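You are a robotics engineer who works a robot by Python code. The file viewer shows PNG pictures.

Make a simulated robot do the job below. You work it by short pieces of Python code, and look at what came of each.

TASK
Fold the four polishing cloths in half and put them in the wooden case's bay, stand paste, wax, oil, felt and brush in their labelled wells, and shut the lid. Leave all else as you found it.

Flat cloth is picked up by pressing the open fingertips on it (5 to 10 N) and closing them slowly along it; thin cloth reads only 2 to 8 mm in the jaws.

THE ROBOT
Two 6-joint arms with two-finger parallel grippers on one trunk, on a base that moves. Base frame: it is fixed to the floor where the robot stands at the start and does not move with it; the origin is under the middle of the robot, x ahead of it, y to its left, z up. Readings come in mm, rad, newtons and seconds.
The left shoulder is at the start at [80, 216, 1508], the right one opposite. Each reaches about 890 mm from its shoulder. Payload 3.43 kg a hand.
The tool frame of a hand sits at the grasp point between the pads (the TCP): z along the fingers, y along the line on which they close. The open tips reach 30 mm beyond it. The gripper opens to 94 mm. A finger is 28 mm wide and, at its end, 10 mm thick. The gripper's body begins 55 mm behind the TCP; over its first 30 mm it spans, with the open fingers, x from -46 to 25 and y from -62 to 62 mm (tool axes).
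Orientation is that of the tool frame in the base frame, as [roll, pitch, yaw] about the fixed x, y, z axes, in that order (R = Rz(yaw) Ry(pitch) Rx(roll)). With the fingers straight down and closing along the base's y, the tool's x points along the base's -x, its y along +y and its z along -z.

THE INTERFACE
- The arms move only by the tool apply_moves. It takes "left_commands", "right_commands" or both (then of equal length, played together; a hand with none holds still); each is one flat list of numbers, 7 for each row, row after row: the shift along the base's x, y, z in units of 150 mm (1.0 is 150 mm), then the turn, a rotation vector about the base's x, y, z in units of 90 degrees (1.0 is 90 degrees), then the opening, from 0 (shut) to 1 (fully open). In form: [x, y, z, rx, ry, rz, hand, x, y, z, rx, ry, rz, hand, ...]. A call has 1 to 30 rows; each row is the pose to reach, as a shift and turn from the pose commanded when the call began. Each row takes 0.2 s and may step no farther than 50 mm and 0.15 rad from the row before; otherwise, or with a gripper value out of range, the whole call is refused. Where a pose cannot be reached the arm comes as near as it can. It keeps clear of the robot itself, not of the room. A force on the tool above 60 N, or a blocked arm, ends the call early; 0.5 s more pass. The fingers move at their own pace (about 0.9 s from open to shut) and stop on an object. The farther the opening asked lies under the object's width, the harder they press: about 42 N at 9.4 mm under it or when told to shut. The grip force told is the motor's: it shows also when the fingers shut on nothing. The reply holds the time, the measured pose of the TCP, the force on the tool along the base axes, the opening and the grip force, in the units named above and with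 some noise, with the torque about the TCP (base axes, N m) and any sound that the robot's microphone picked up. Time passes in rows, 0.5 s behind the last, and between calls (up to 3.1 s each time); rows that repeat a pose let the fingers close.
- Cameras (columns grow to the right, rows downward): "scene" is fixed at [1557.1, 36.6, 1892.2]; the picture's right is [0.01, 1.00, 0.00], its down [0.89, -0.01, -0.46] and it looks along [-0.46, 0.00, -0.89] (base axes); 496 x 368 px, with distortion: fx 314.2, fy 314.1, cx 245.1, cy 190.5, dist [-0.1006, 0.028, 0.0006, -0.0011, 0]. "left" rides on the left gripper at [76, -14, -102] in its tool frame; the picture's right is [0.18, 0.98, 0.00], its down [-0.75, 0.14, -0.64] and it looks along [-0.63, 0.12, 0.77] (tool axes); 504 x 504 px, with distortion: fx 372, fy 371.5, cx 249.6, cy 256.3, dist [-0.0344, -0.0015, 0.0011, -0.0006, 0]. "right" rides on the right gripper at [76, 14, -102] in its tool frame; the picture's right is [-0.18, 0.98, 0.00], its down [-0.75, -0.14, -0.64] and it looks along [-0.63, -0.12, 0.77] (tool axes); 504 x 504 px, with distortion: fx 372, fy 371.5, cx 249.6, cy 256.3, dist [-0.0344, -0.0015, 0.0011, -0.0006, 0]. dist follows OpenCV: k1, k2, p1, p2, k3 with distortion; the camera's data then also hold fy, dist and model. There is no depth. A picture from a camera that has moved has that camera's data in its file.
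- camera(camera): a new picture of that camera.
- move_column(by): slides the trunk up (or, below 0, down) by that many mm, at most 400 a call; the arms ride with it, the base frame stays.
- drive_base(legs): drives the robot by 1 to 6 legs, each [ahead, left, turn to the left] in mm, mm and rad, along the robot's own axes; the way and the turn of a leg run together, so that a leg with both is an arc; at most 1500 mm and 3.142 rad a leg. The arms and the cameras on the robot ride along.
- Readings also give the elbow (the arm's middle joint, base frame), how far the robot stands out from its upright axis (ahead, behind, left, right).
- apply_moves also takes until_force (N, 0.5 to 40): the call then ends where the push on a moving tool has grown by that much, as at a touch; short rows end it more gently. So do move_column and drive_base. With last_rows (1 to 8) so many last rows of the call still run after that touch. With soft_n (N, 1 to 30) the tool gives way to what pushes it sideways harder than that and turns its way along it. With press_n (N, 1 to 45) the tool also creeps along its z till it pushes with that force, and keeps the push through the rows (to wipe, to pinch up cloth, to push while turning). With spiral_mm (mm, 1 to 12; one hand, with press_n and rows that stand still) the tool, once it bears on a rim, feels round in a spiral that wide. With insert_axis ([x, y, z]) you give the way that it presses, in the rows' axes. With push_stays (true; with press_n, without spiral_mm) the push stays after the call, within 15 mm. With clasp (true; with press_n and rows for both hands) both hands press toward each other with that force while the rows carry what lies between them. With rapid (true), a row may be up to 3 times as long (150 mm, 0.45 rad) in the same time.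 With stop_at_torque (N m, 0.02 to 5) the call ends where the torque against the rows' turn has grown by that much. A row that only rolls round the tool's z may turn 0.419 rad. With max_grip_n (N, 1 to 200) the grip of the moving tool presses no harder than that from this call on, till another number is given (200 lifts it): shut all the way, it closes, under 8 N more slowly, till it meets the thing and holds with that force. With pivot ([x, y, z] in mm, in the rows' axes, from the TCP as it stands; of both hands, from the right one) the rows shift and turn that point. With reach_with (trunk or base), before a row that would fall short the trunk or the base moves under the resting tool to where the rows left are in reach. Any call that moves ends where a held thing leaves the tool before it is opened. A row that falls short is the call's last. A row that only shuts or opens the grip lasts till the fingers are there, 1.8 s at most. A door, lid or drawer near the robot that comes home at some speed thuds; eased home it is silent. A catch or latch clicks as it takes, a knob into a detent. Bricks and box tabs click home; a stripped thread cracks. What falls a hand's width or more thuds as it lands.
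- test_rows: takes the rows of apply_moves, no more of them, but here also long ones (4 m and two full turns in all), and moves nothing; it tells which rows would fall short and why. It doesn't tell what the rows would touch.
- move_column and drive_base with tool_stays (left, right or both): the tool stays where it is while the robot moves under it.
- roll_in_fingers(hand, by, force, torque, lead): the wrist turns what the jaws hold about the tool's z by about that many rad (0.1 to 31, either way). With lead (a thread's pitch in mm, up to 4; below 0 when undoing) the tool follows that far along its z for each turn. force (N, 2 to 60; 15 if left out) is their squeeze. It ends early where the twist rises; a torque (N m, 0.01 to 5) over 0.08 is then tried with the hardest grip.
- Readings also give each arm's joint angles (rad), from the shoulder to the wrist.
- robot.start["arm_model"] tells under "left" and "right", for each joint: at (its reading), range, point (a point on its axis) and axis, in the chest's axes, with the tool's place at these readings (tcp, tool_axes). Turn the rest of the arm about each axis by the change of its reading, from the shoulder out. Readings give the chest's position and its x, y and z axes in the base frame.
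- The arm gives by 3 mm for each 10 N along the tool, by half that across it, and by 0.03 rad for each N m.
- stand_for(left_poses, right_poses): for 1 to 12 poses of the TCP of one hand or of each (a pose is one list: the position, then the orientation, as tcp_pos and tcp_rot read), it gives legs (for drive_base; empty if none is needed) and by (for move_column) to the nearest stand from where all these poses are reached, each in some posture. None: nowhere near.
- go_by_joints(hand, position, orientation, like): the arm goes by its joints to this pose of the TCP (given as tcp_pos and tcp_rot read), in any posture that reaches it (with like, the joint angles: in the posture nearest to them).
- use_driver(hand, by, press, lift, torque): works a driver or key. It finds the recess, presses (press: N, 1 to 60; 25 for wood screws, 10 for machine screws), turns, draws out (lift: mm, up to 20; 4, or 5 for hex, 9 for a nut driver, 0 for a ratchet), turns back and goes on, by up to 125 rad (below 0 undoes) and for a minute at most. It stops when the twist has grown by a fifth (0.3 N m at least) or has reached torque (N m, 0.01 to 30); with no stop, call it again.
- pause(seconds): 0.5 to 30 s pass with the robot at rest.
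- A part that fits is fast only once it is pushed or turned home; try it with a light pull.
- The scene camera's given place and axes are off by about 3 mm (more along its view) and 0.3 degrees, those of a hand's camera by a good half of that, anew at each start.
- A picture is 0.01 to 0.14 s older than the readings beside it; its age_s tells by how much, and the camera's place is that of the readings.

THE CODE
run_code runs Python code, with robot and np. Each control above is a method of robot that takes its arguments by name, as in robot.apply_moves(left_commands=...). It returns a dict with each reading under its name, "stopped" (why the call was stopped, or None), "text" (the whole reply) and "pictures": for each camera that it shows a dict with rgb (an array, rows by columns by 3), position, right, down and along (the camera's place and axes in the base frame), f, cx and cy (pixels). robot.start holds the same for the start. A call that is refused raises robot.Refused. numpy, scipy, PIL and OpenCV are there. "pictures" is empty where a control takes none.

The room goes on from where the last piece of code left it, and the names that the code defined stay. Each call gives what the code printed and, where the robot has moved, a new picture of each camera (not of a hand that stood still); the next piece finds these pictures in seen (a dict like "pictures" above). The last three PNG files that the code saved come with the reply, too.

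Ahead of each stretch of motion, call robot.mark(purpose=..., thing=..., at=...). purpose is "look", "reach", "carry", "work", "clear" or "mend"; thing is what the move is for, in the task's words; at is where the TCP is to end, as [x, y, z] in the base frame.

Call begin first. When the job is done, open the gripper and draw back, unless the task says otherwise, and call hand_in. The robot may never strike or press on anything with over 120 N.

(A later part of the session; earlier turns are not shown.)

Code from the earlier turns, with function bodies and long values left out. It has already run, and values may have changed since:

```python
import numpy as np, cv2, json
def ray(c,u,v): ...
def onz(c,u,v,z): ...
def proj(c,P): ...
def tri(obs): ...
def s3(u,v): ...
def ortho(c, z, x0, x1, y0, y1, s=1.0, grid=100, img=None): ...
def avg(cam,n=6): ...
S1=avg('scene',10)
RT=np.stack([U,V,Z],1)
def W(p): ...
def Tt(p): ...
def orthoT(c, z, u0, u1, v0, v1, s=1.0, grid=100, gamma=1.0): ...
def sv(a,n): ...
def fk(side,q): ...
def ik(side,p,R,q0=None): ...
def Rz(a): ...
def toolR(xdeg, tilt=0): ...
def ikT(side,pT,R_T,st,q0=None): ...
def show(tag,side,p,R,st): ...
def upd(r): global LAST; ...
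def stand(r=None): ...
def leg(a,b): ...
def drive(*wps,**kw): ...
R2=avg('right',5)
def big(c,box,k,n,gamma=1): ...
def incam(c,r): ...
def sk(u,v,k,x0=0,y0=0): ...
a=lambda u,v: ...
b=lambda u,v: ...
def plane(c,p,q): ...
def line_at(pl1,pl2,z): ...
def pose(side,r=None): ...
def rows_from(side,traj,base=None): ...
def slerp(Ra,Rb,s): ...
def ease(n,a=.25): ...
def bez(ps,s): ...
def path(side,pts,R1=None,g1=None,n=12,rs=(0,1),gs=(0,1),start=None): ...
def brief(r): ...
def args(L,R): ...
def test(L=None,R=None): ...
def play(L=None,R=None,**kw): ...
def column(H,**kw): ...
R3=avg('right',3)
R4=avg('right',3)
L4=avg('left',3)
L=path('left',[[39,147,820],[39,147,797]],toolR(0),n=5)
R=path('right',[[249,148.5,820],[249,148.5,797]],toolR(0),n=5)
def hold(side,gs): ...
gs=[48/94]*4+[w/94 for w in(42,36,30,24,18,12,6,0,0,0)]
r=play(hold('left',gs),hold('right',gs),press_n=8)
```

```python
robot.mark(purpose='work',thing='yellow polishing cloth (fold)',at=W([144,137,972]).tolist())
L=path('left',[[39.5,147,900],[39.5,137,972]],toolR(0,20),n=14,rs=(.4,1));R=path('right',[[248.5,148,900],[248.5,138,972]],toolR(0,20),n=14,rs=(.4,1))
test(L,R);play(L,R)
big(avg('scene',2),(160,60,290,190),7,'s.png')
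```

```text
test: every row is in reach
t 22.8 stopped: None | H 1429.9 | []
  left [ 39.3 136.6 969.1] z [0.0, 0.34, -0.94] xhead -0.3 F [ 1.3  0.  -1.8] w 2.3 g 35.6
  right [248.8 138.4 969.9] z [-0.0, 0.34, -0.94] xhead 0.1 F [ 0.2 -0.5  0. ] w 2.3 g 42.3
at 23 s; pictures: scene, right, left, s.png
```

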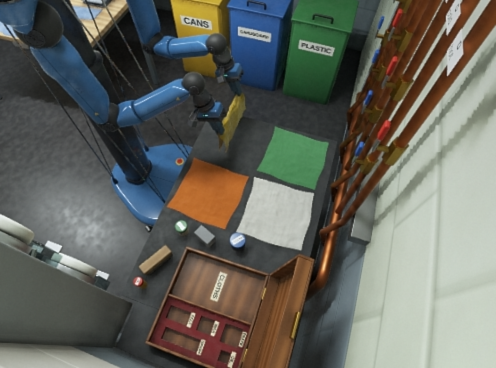

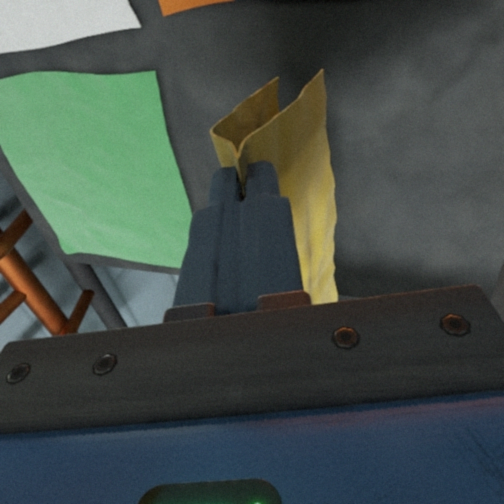

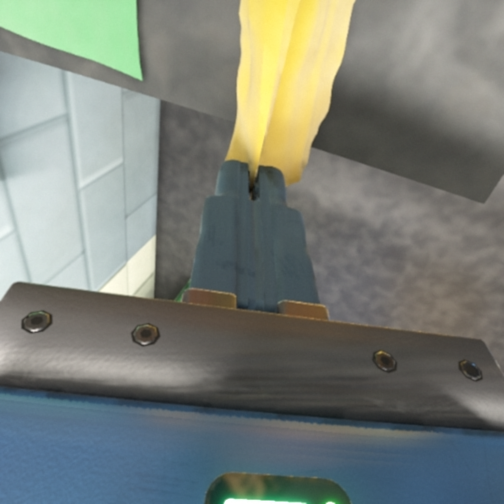

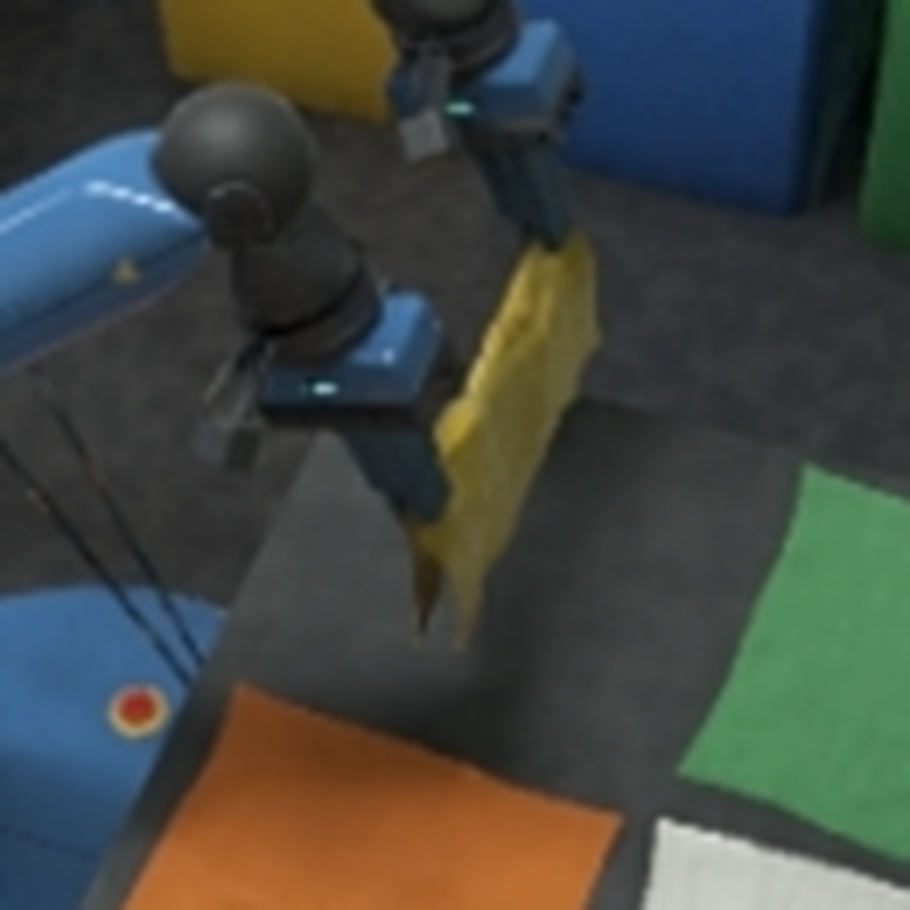

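```python
S5=avg('scene',2);R5=avg('right',2)
f=lambda u,v:sk(u,v,7,160,60)
for a_,b_ in[((420,648),(322,69)),((460,652),(277,77))]:
    p,e=tri([(S5,*f(*a_)),(R5,*b_)]);print('corner',Tt(p),e)
g=lambda u,v:sk(u,v,6,110,200)
for nm,a_,b_ in[('rim',g(461,283),s3(803,888)),('wax',g(427,155),s3(823,768)),('felt',g(551,152),s3(990,790))]:
    p,e=tri([(S1,*a_),(R2,*b_)]);print(nm,Tt(p),e)
print('case foot',Tt(onz(R2,*s3(803,828),760)))
sv(orthoT(S1,805,540,1080,0,640,2,grid=50,gamma=.8),'o.png')
```

```text
corner [264.4 139.8 824.4] [2.6, 2.6]
corner [264.9 165.3 833.2] [2.7, 2.7]
rim [672.7 162.6 803.2] [2.0, 2.0]
wax [606.3 114.  813. ] [2.5, 2.5]
felt [575.8 183.5 803. ] [3.8, 3.8]
case foot [671.5 166.3 760. ]
at 23 s; pictures: o.png
```

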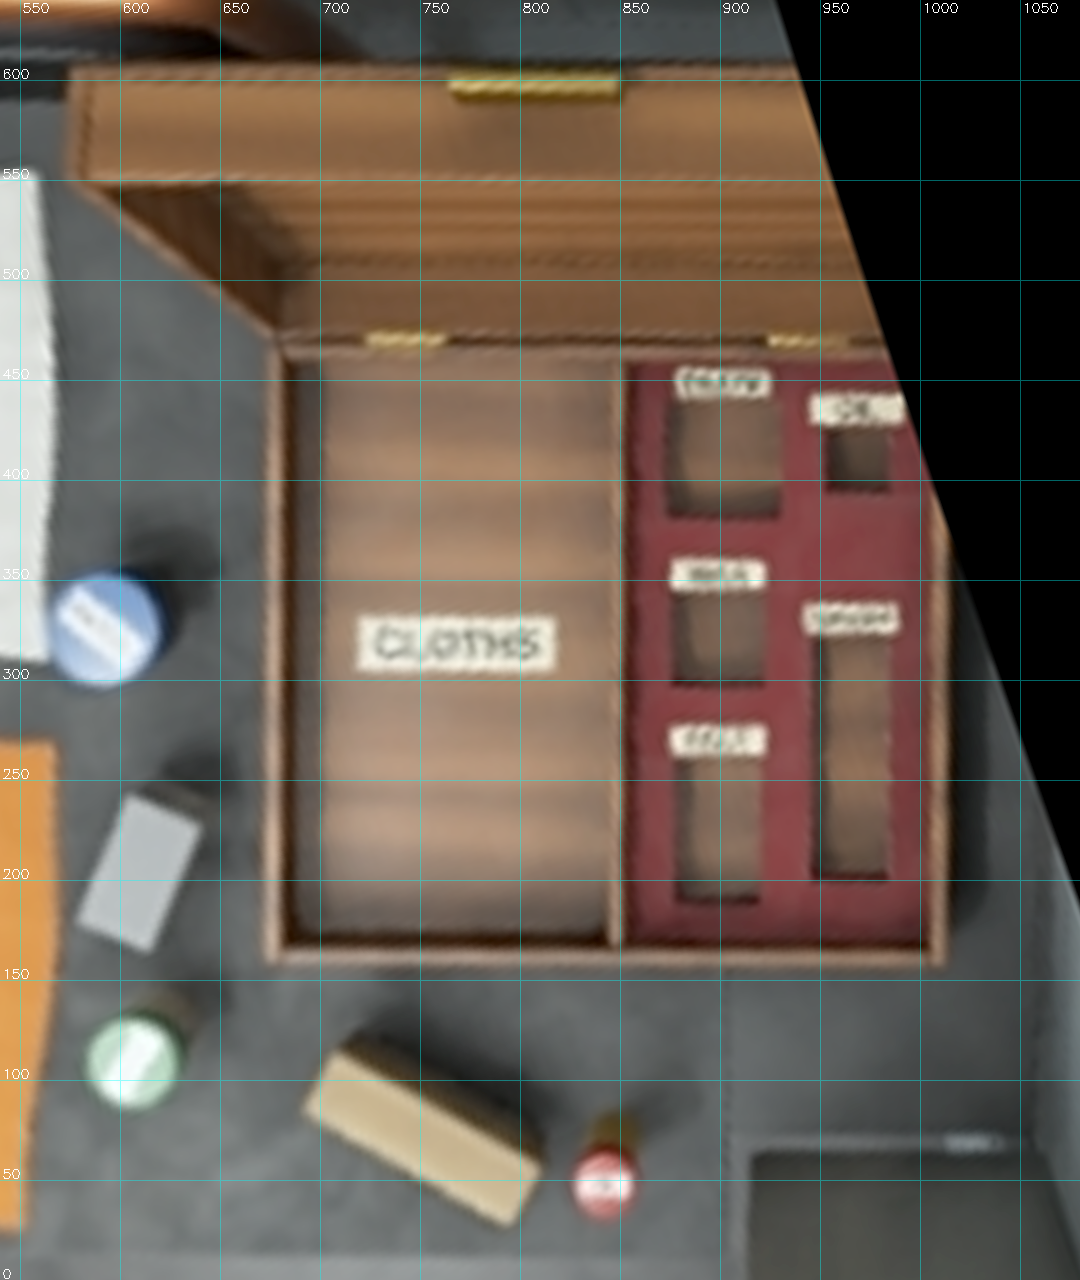

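```python
# finger profile in the tool frame, on the face x=+14
pR,RR=pose('right')
for uv in[(211,180),(208,200),(208,208),(192,210),(184,255),(175,303),(277,175),(279,195),(290,197),(297,250),(302,292),(225,167),(260,161)]:
    o,d=ray(R5,*uv);o=RR.T@(Tt(o)-pR);d=RR.T@(RT.T@d);print(uv,o+d*(14-o[0])/d[0])
def pair(tip,head,tilt,half,g):
    R_=toolR(head,tilt);c=np.array(tip,float)-30*R_[:,2]
    return (c-half*R_[:,0],R_,g),(c+half*R_[:,0],R_,g)
def segd(a,b,c,d):
    s=np.linspace(0,1,25)[:,None];return np.min(np.linalg.norm((a+(b-a)*s)[:,None]-(c+(d-c)*s)[None],axis=2))
def chk(st,l,r_):
    ql,el,ml,pl=ikT('left',l[0],l[1],st);qr,er,mr,pr=ikT('right',r_[0],r_[1],st)
    sl=[(pl[1],pl[3]),(pl[3],pl[5]),(pl[5],l[0])];sr=[(pr[1],pr[3]),(pr[3],pr[5]),(pr[5],r_[0])]
    print(l[0],r_[0],'err %.1f %.1f'%(el,er),'mar %.2f(j%d) %.2f(j%d)'%(ml.min(),ml.argmin(),mr.min(),mr.argmin()),'gap %.0f'%min(segd(*a,*b) for a in sl for b in sr),'relbow',pr[3].round())
for st in[(510,-180,55,1430),(500,-180,50,1430)]:
    print(st)
    for tip,h in[((725,228,942),-35),((800,290,942),-65),((862,316,930),-90),((800,316,880),-90),((712,316,778),-90),((720,316,900),-90)]:
        chk(st,*pair(tip,h,20,104.5,0))
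```

```text
(211, 180) [ 14.  -11.9  19.2]
(208, 200) [ 14.  -11.8   5.3]
(208, 208) [ 14.  -11.3   0.2]
(192, 210) [ 14.  -16.7   0.6]
(184, 255) [ 14.  -16.2 -22.6]
(175, 303) [ 14.  -15.9 -40.7]
(277, 175) [14.  12.1 14.7]
(279, 195) [14.  11.9  1.3]
(290, 197) [14.  15.3 -1. ]
(297, 250) [ 14.   14.9 -27.3]
(302, 292) [ 14.   14.6 -42.5]
(225, 167) [14.  -7.1 27.9]
(260, 161) [14.   6.4 27.9]
(510, -180, 55, 1430)
[633.5 279.5 970.2] [804.7 159.7 970.2] err 0.0 0.0 mar 0.36(j4) 0.33(j4) gap 209 relbow [ 736. -202. 1068.]
[746.5 380.4 970.2] [834.9 191.  970.2] err 0.0 0.0 mar 0.43(j4) 0.24(j4) gap 193 relbow [ 741. -145. 1078.]
[851.7 420.5 958.2] [851.7 211.5 958.2] err 0.0 0.0 mar 0.63(j4) 0.19(j4) gap 147 relbow [ 747. -101. 1093.]
[789.7 420.5 908.2] [789.7 211.5 908.2] err 0.0 0.0 mar 0.66(j4) 0.29(j4) gap 135 relbow [ 729. -108. 1090.]
[701.7 420.5 806.2] [701.7 211.5 806.2] err 0.0 0.0 mar 0.84(j2) 0.56(j4) gap 128 relbow [ 698.  -84. 1102.]
[709.7 420.5 928.2] [709.7 211.5 928.2] err 0.0 0.0 mar 0.47(j4) 0.18(j4) gap 112 relbow [ 704. -101. 1094.]
(500, -180, 50, 1430)
[633.5 279.5 970.2] [804.7 159.7 970.2] err 0.0 0.0 mar 0.36(j4) 0.34(j4) gap 209 relbow [ 724. -201. 1070.]
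[746.5 380.4 970.2] [834.9 191.  970.2] err 0.0 0.0 mar 0.42(j4) 0.27(j4) gap 193 relbow [ 731. -146. 1084.]
[851.7 420.5 958.2] [851.7 211.5 958.2] err 0.0 0.0 mar 0.59(j4) 0.23(j4) gap 147 relbow [ 738. -101. 1102.]
[789.7 420.5 908.2] [789.7 211.5 908.2] err 0.0 0.0 mar 0.63(j4) 0.32(j4) gap 134 relbow [ 717. -108. 1098.]
[701.7 420.5 806.2] [701.7 211.5 806.2] err 0.0 0.0 mar 0.84(j4) 0.61(j4) gap 125 relbow [ 685.  -83. 1112.]
[709.7 420.5 928.2] [709.7 211.5 928.2] err 0.0 0.0 mar 0.45(j4) 0.21(j4) gap 112 relbow [ 691. -103. 1101.]
at 23 s; pictures: none, as the robot has not moved
```

```python
for st in[(460,-180,55,1420),(460,-180,48,1420),(430,-180,55,1410)]:
    print(st)
    for tip,h,t in[((800,290,942),-65,20),((862,316,925),-90,20),((712,316,778),-90,15),((712,316,778),-90,20),((730,316,900),-90,15)]:
        chk(st,*pair(tip,h,t,104.5,0));print('    elbowL',np.round(ikT('left',*pair(tip,h,t,104.5,0)[0][:2],st)[0][3],2).item())
```

```text
(460, -180, 55, 1420)
[746.5 380.4 970.2] [834.9 191.  970.2] err 0.0 0.0 mar 0.46(j4) 0.25(j4) gap 198 relbow [ 705. -138. 1071.]
    elbowL 1.47
[851.7 420.5 953.2] [851.7 211.5 953.2] err 0.0 0.0 mar 0.58(j2) 0.23(j4) gap 157 relbow [ 714.  -95. 1087.]
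    elbowL 0.62
[704.2 420.5 807. ] [704.2 211.5 807. ] err 0.0 0.0 mar 0.62(j2) 0.55(j4) gap 147 relbow [ 673.  -97. 1084.]
    elbowL 0.66
[701.7 420.5 806.2] [701.7 211.5 806.2] err 0.0 0.0 mar 0.69(j2) 0.55(j4) gap 142 relbow [ 666.  -94. 1086.]
    elbowL 0.72
[722.2 420.5 929. ] [722.2 211.5 929. ] err 0.0 0.0 mar 0.48(j4) 0.18(j4) gap 133 relbow [ 678. -105. 1081.]
    elbowL 1.16
(460, -180, 48, 1420)
[746.5 380.4 970.2] [834.9 191.  970.2] err 0.0 0.0 mar 0.42(j4) 0.28(j4) gap 197 relbow [ 702. -140. 1079.]
    elbowL 1.58
[851.7 420.5 953.2] [851.7 211.5 953.2] err 0.0 0.0 mar 0.65(j4) 0.27(j4) gap 154 relbow [ 712.  -97. 1099.]
    elbowL 0.89
[704.2 420.5 807. ] [704.2 211.5 807. ] err 0.0 0.0 mar 0.82(j4) 0.60(j4) gap 138 relbow [ 666.  -94. 1099.]
    elbowL 0.88
[701.7 420.5 806.2] [701.7 211.5 806.2] err 0.0 0.0 mar 0.85(j4) 0.60(j4) gap 133 relbow [ 658.  -90. 1101.]
    elbowL 0.92
[722.2 420.5 929. ] [722.2 211.5 929. ] err 0.0 0.0 mar 0.43(j4) 0.22(j4) gap 131 relbow [ 672. -106. 1092.]
    elbowL 1.3
(430, -180, 55, 1410)
[746.5 380.4 970.2] [834.9 191.  970.2] err 0.0 0.0 mar 0.48(j4) 0.25(j4) gap 201 relbow [ 685. -130. 1064.]
    elbowL 1.39
[851.7 420.5 953.2] [851.7 211.5 953.2] err 2.5 0.0 mar 0.18(j2) 0.23(j4) gap 167 relbow [ 695.  -89. 1081.]
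    elbowL 0.22
[704.2 420.5 807. ] [704.2 211.5 807. ] err 0.0 0.0 mar 0.48(j2) 0.53(j4) gap 155 relbow [ 652. -101. 1073.]
    elbowL 0.51
[701.7 420.5 806.2] [701.7 211.5 806.2] err 0.0 0.0 mar 0.58(j2) 0.53(j4) gap 149 relbow [ 646.  -99. 1074.]
    elbowL 0.62
[722.2 420.5 929. ] [722.2 211.5 929. ] err 0.0 0.0 mar 0.51(j4) 0.17(j4) gap 140 relbow [ 657. -103. 1072.]
    elbowL 1.08
at 23 s; pictures: none, as the robot has not moved
```

```python
def pairstate():
    pl,Rl=pose('left');pr,Rr=pose('right');tl=pl+30*Rl[:,2];tr=pr+30*Rr[:,2];d=tr-tl
    head=np.degrees(np.arctan2(d[1],d[0]));z=(Rl[:,2]+Rr[:,2])/2
    y=np.array([-np.sin(np.radians(head)),np.cos(np.radians(head)),0])
    return (tl+tr)/2,head,np.degrees(np.arctan2(z@y,-z[2])),np.linalg.norm(d)/2
def pairpath(pts,head,tilt,half,n,rs=(0,1),g=0):
    c,h0,t0,hf0=pairstate();L=[];R=[]
    for s in ease(n):
        k=float(np.clip((s-rs[0])/(rs[1]-rs[0]),0,1))
        l,r_=pair(bez([c]+list(pts),s),h0+(head-h0)*k,t0+(tilt-t0)*s,hf0+(half-hf0)*s,g);L.append(l);R.append(r_)
    return L,R
SB=(455,-180,52)
robot.mark(purpose='carry',thing='yellow polishing cloth',at=W([702,316,806]).tolist())
drive(SB);print(pairstate())
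L,R=pairpath([[800,270,950],[865,316,945]],-90,20,104.5,12)
t=test(L,R)
if 'every row is in reach' in t['text']: play(L,R)
big(avg('scene',2),(130,180,330,368),5,'s.png')
```

```text
drive [[220.71, -195.75, -0.66]] None -> [ 455.7 -179.4   52.3 1429.8]
(array([695.5, 228.6, 940.3]), np.float64(-37.24542061150403), np.float64(19.914558153193976), np.float64(104.6362817087285))
test: every row is in reach
t 29.5 stopped: None | H 1429.9 | []
  left [853.5 420.6 973.8] z [0.35, -0.0, -0.94] xhead -89.9 F [ 0.  -2.2 -0.8] w 2.3 g 35.7
  right [853.3 212.1 973.3] z [0.35, 0.0, -0.94] xhead -89.9 F [-0.6  0.8  1. ] w 2.3 g 42.1
at 30 s; pictures: scene, right, left, s.png
```

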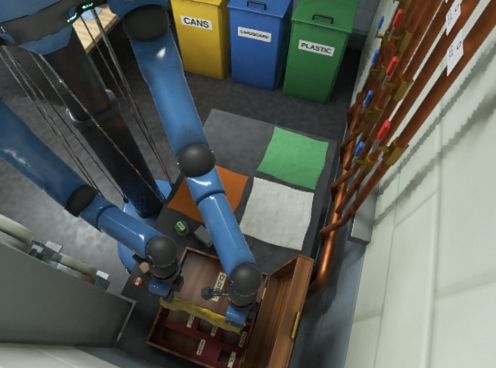

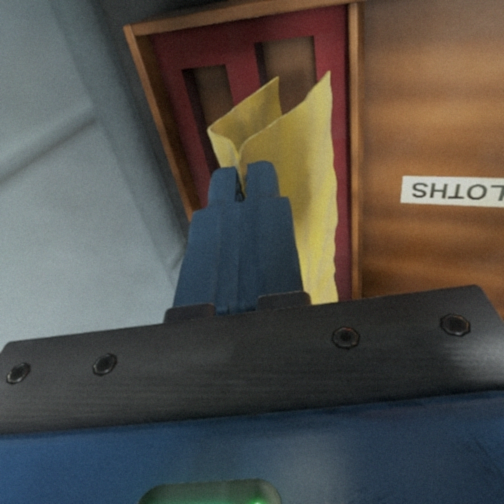

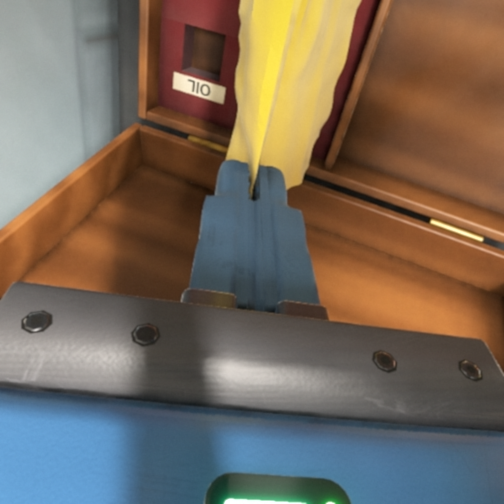

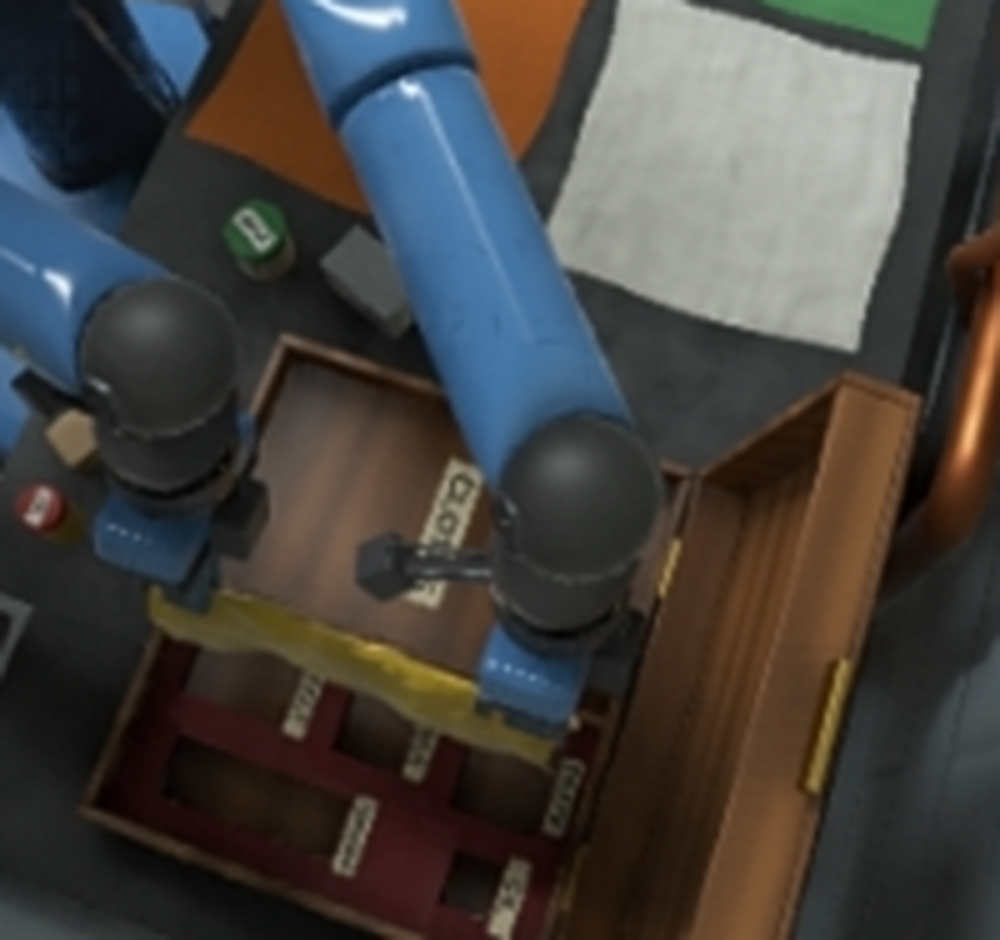

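```python
R6=avg('right',5);L6=avg('left',4)
sv(np.hstack([orthoT(R6,803,640,1040,130,500,2,grid=50,gamma=.7),orthoT(L6,803,640,1040,130,500,2,grid=50)]),'o.png')
big(R6,(100,0,504,310),3,'r.png',.7);big(L6,(100,0,504,310),3,'l.png')
```

```text
at 30 s; pictures: o.png, r.png, l.png
```

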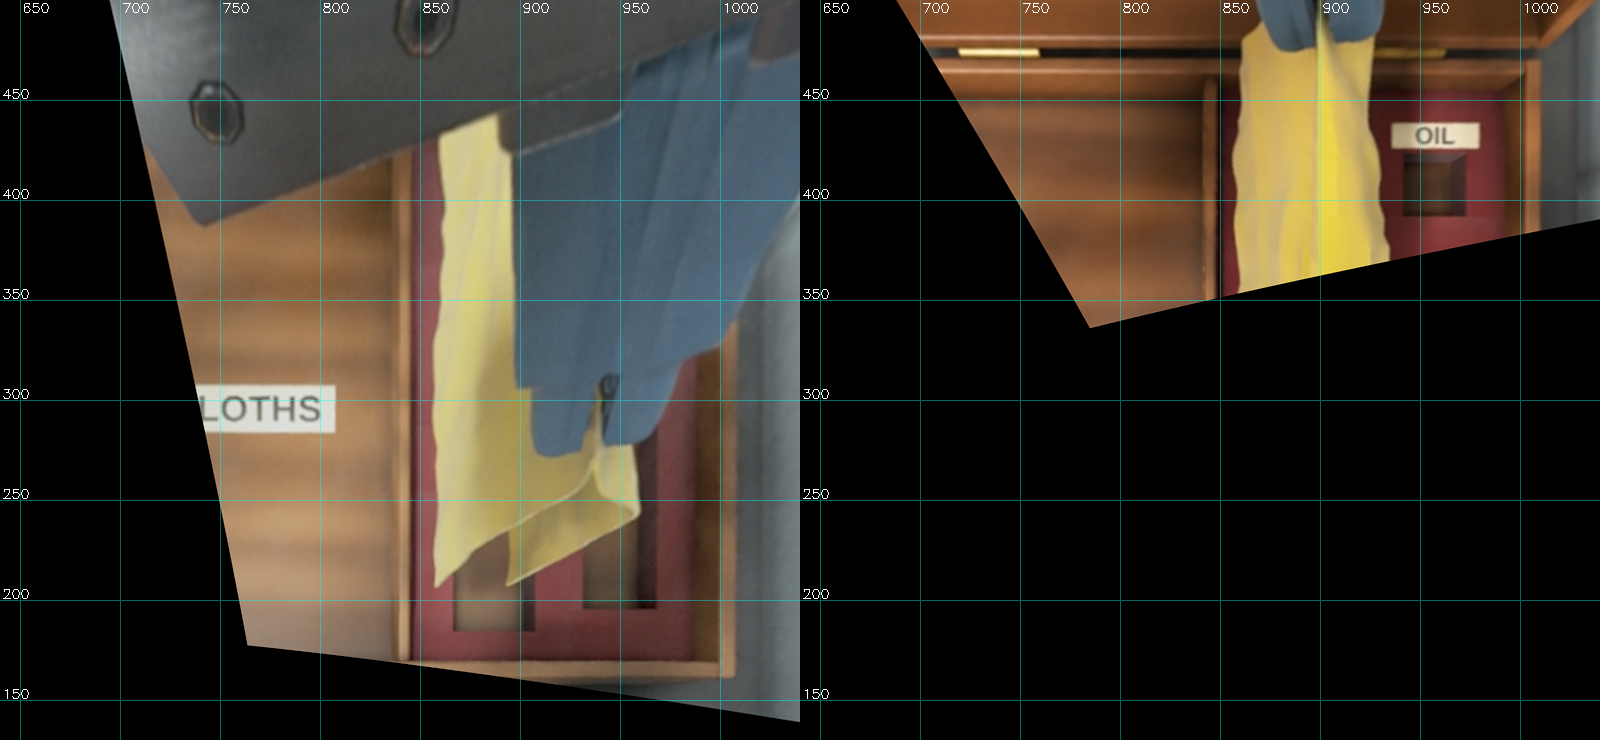

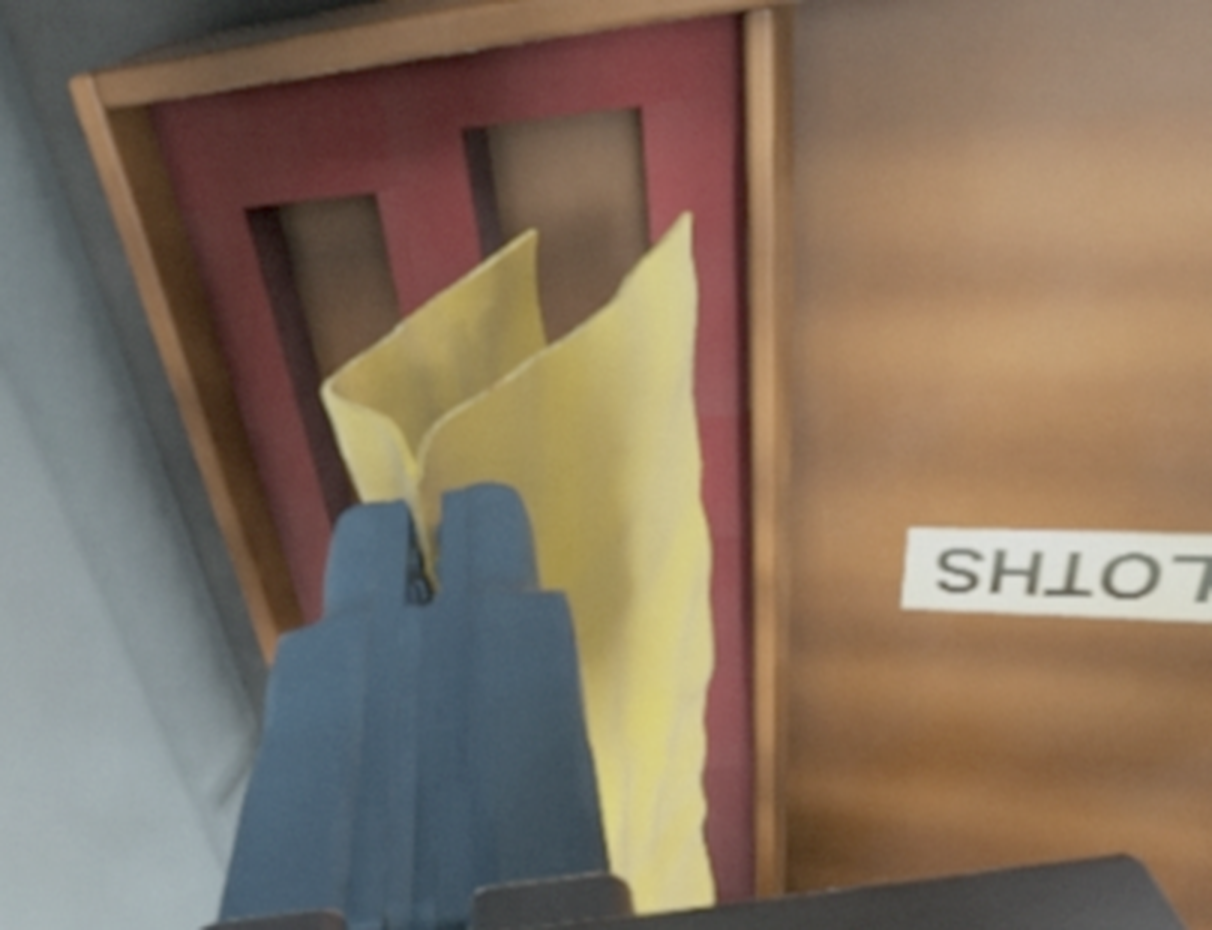

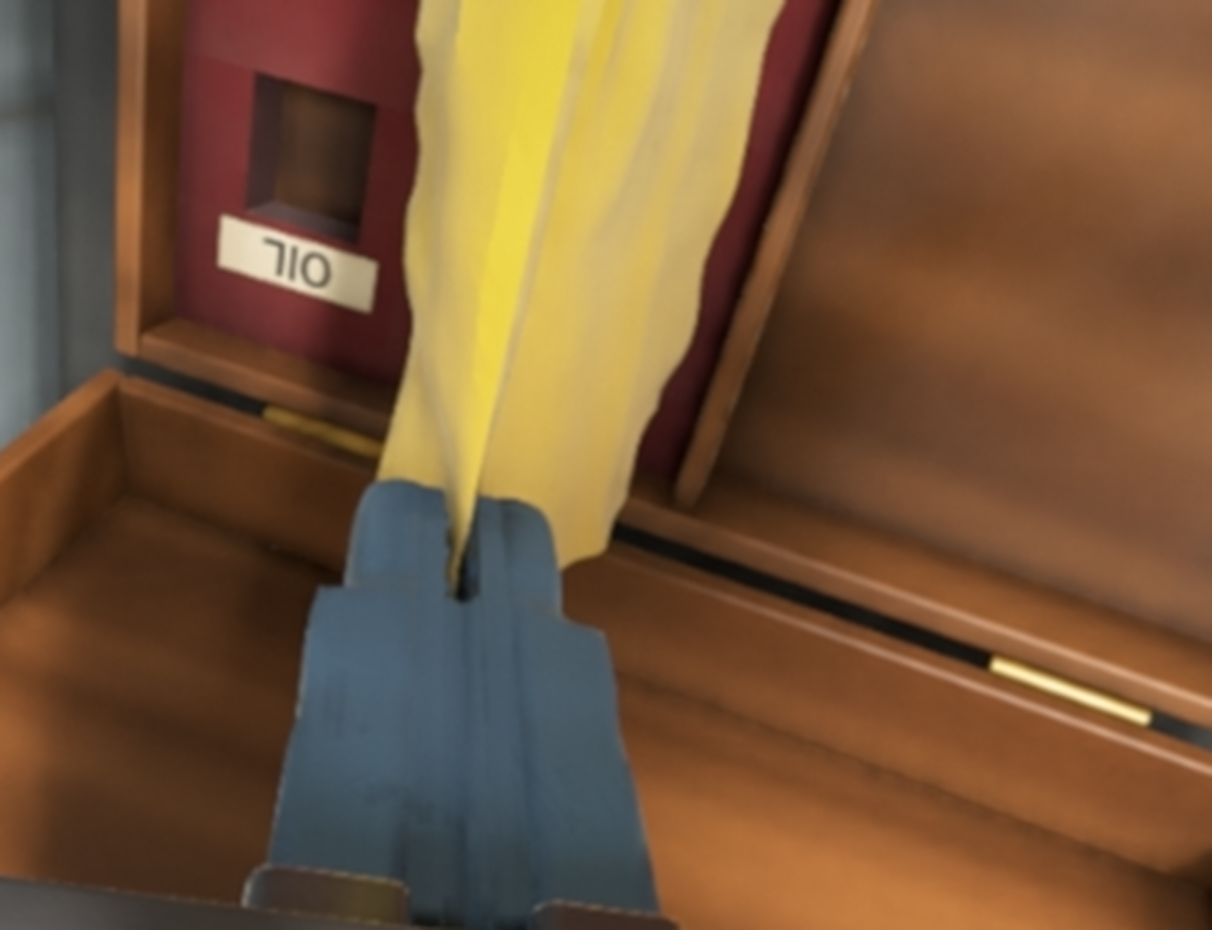

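```python
from scipy.interpolate import CubicSpline
def spl(pts,n,a=.2):
    pts=np.array(pts,float);d=np.r_[0,np.cumsum(np.linalg.norm(np.diff(pts,axis=0),axis=1))];cs=CubicSpline(d/d[-1],pts,bc_type='natural')
    return cs(ease(n,a))
def lay(zf,uend=712,n=18,tilt=20):
    c,h0,t0,hf=pairstate()
    pts=[c,[858,316,912],[815,316,882],[770,316,838+(zf-778)*.4],[735,316,zf+19],[uend,316,zf]]
    P_=spl(pts,n);LR=[pair(p,-90,t0+(tilt-t0)*(i+1)/n,hf,0) for i,p in enumerate(P_)]
    return [x[0] for x in LR],[x[1] for x in LR]
L,R=lay(779)
t=test(L,R)
if 'every row is in reach' in t['text']: play(L,R)
big(avg('scene',2),(130,180,330,368),5,'s.png')
```

```text
test: every row is in reach
t 33.8 stopped: None | H 1429.9 | []
  left [701.6 419.9 806.7] z [0.34, 0.0, -0.94] xhead -89.9 F [ 2.  -2.3 -1.4] w 2.3 g 35.9
  right [701.9 211.5 807.1] z [0.34, -0.0, -0.94] xhead -90.2 F [0.5 1.9 1.3] w 2.3 g 41.8
at 34 s; pictures: scene, right, left, s.png
```

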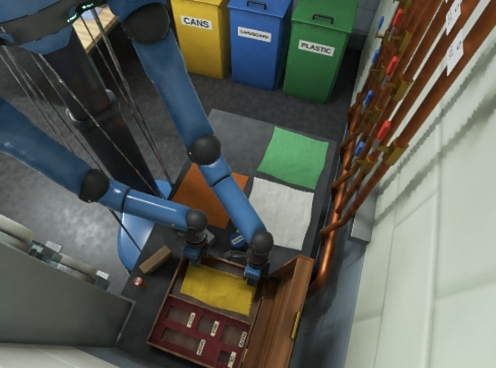

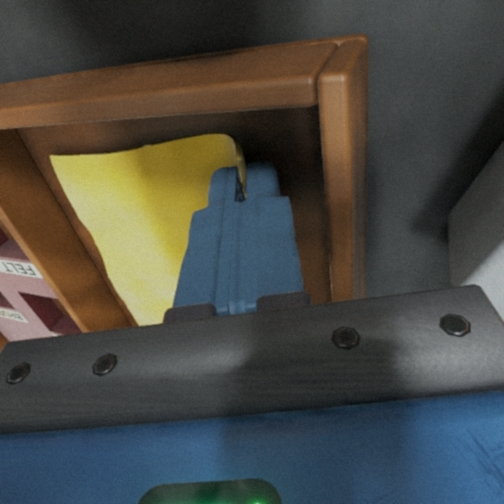

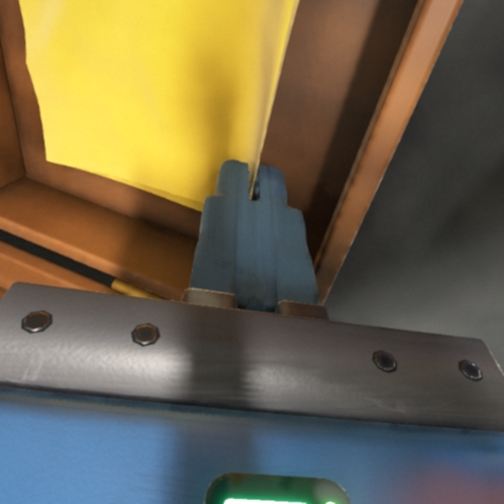

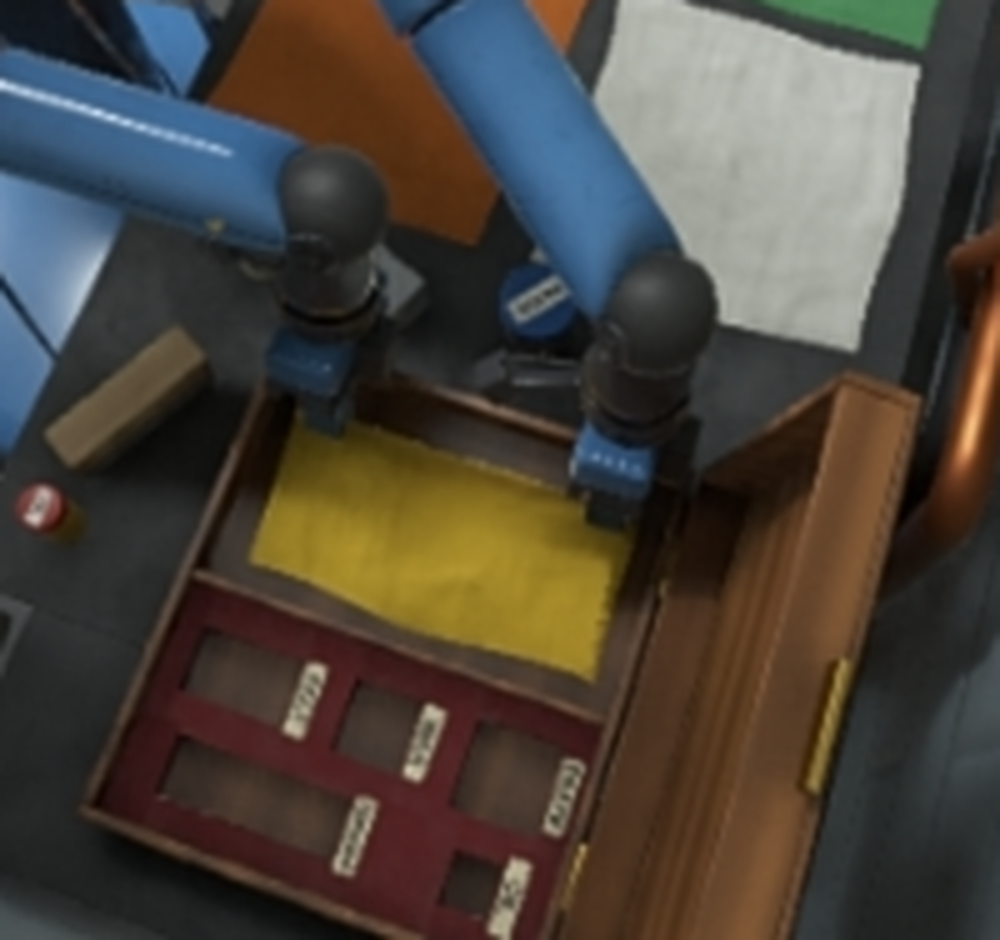

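```python
R7=avg('right',5);L7=avg('left',4)
big(R7,(30,100,330,330),4,'r.png',.8);big(L7,(0,0,330,260),4,'l.png',1.5)
sv(np.hstack([orthoT(R7,770,660,870,150,480,3,grid=50,gamma=.8),orthoT(L7,770,660,870,150,480,3,grid=50,gamma=1.4)]),'o.png')
```

```text
at 34 s; pictures: r.png, l.png, o.png
```

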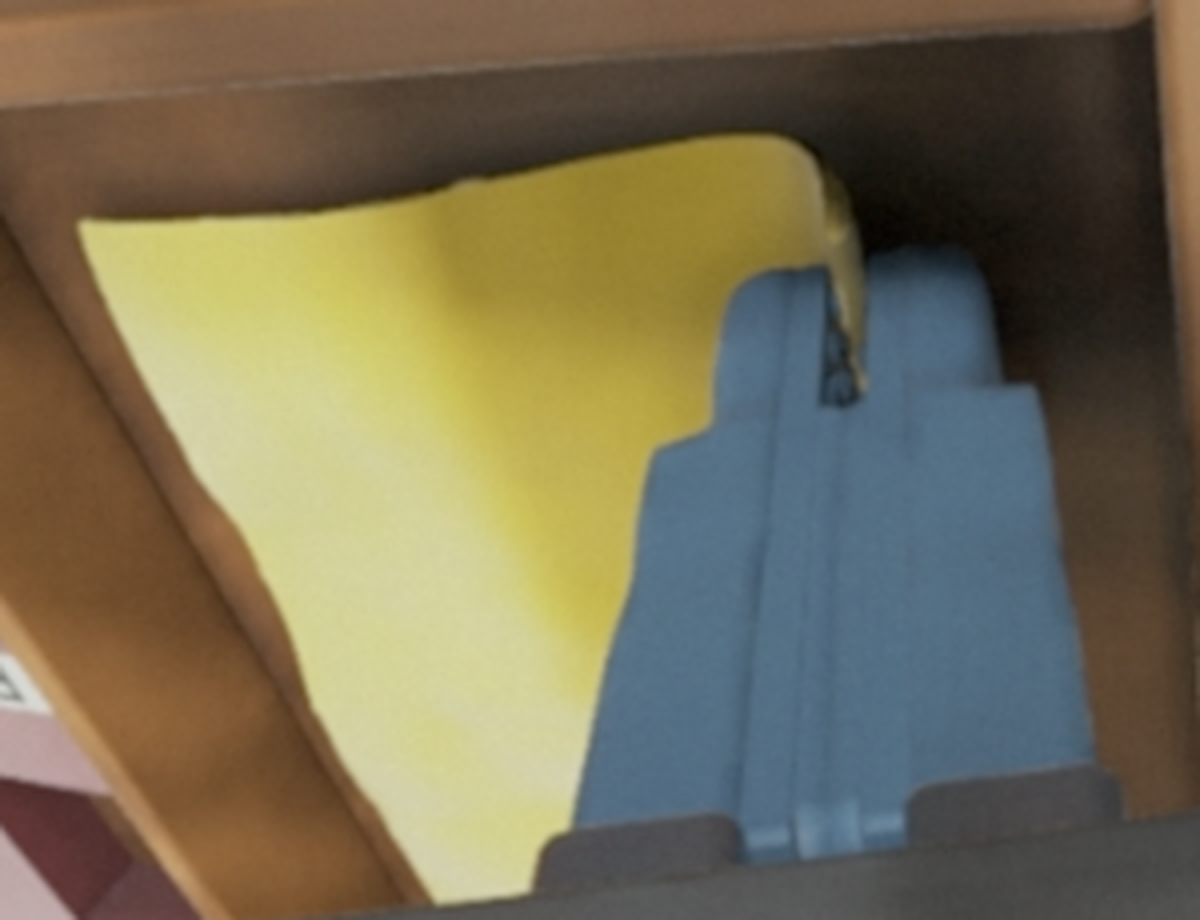

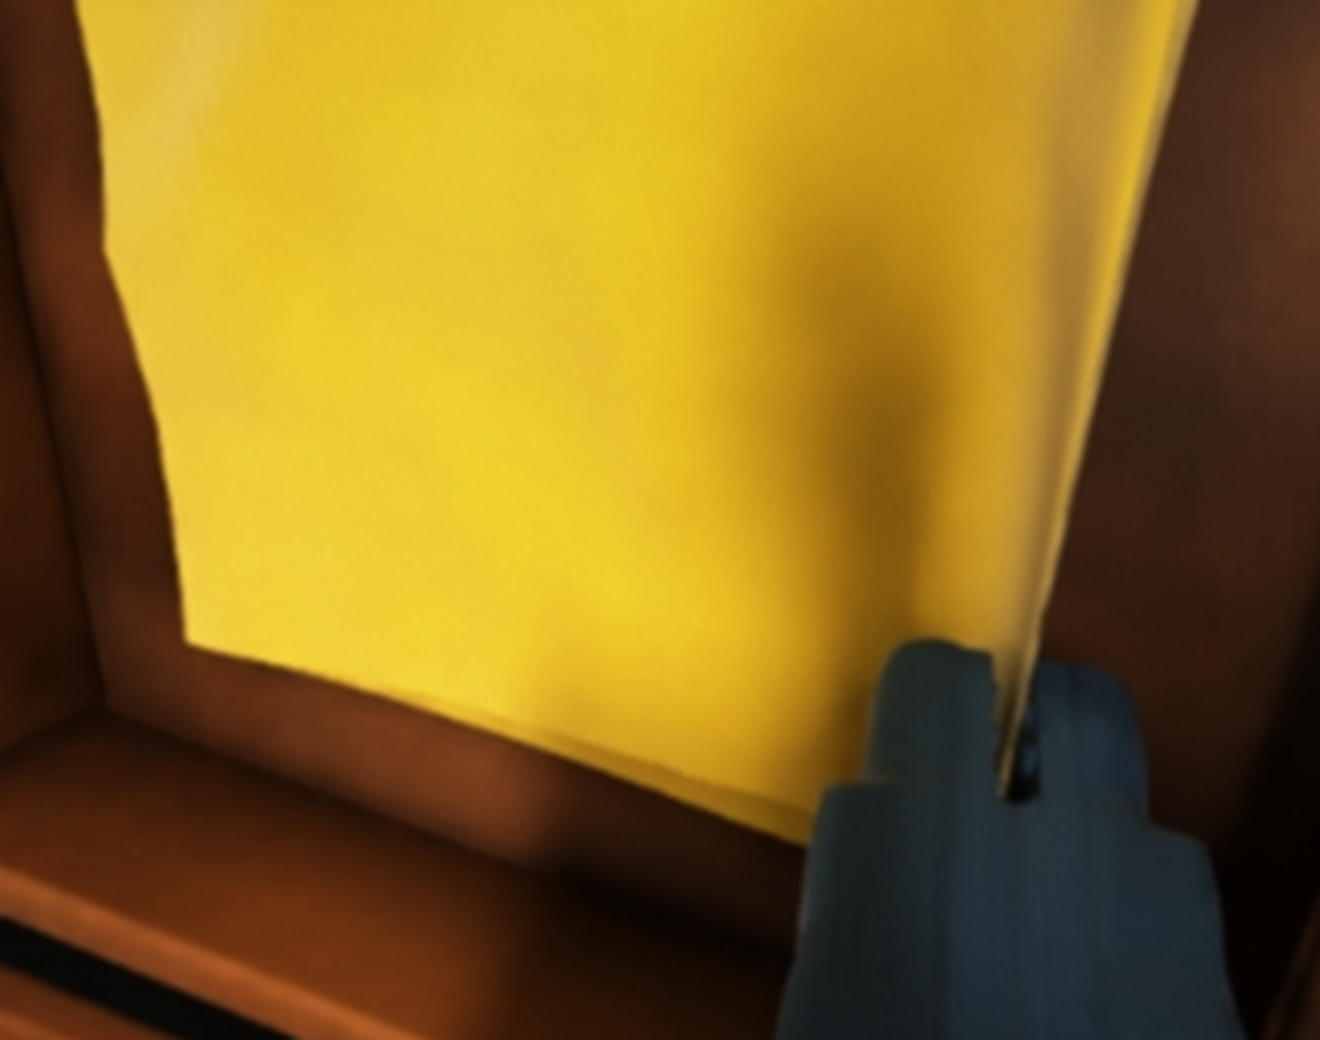

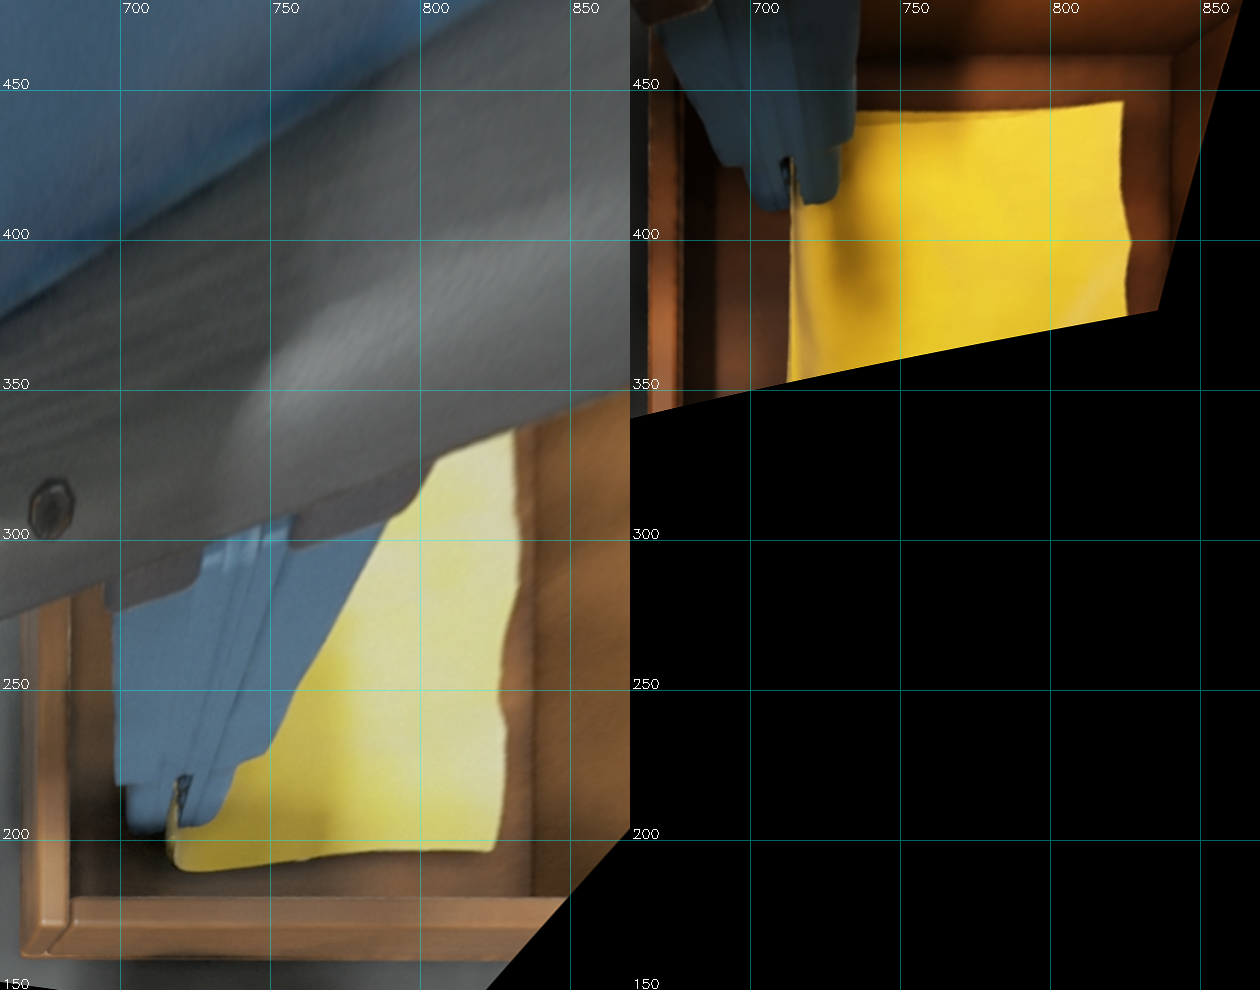

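```python
def release(top=880):
    c,h,t,hf=pairstate();L=[];R=[]
    seq=[(c+[2,0,0],10/94),(c+[4,0,1],18/94),(c+[4,0,1],18/94),(c+[4,0,2],18/94)]
    for s in ease(7): seq.append((bez([c+[4,0,2],c+[2,0,35],[c[0]+8,316,top]],s),(18 if s<.35 else 18+30*(s-.35)/.65)/94))
    for p,g in seq:
        l,r_=pair(p,h,t,hf,g);L.append(l);R.append(r_)
    return L,R
robot.mark(purpose='clear',thing='yellow polishing cloth',at=W([710,316,908]).tolist())
L,R=release()
t=test(L,R)
if 'every row is in reach' in t['text']: play(L,R)
R8=avg('right',5);L8=avg('left',4)
big(avg('scene',2),(130,180,330,368),5,'s.png')
sv(np.hstack([orthoT(R8,772,660,870,150,480,3,grid=50,gamma=.8),orthoT(L8,772,660,870,150,480,3,grid=50,gamma=1.4)]),'o.png')
```

```text
test: every row is in reach
t 37.1 stopped: None | H 1429.9 | []
  left [710.  420.8 907.9] z [0.34, -0.0, -0.94] xhead -90.3 F [ 0.9 -0.4 -1.4] w 48.6 g 0.0
  right [709.9 211.1 908.2] z [0.34, 0.0, -0.94] xhead -90.0 F [-0.8  0.1 -0.2] w 48.3 g 0.0
at 37 s; pictures: scene, right, left, s.png, o.png
```

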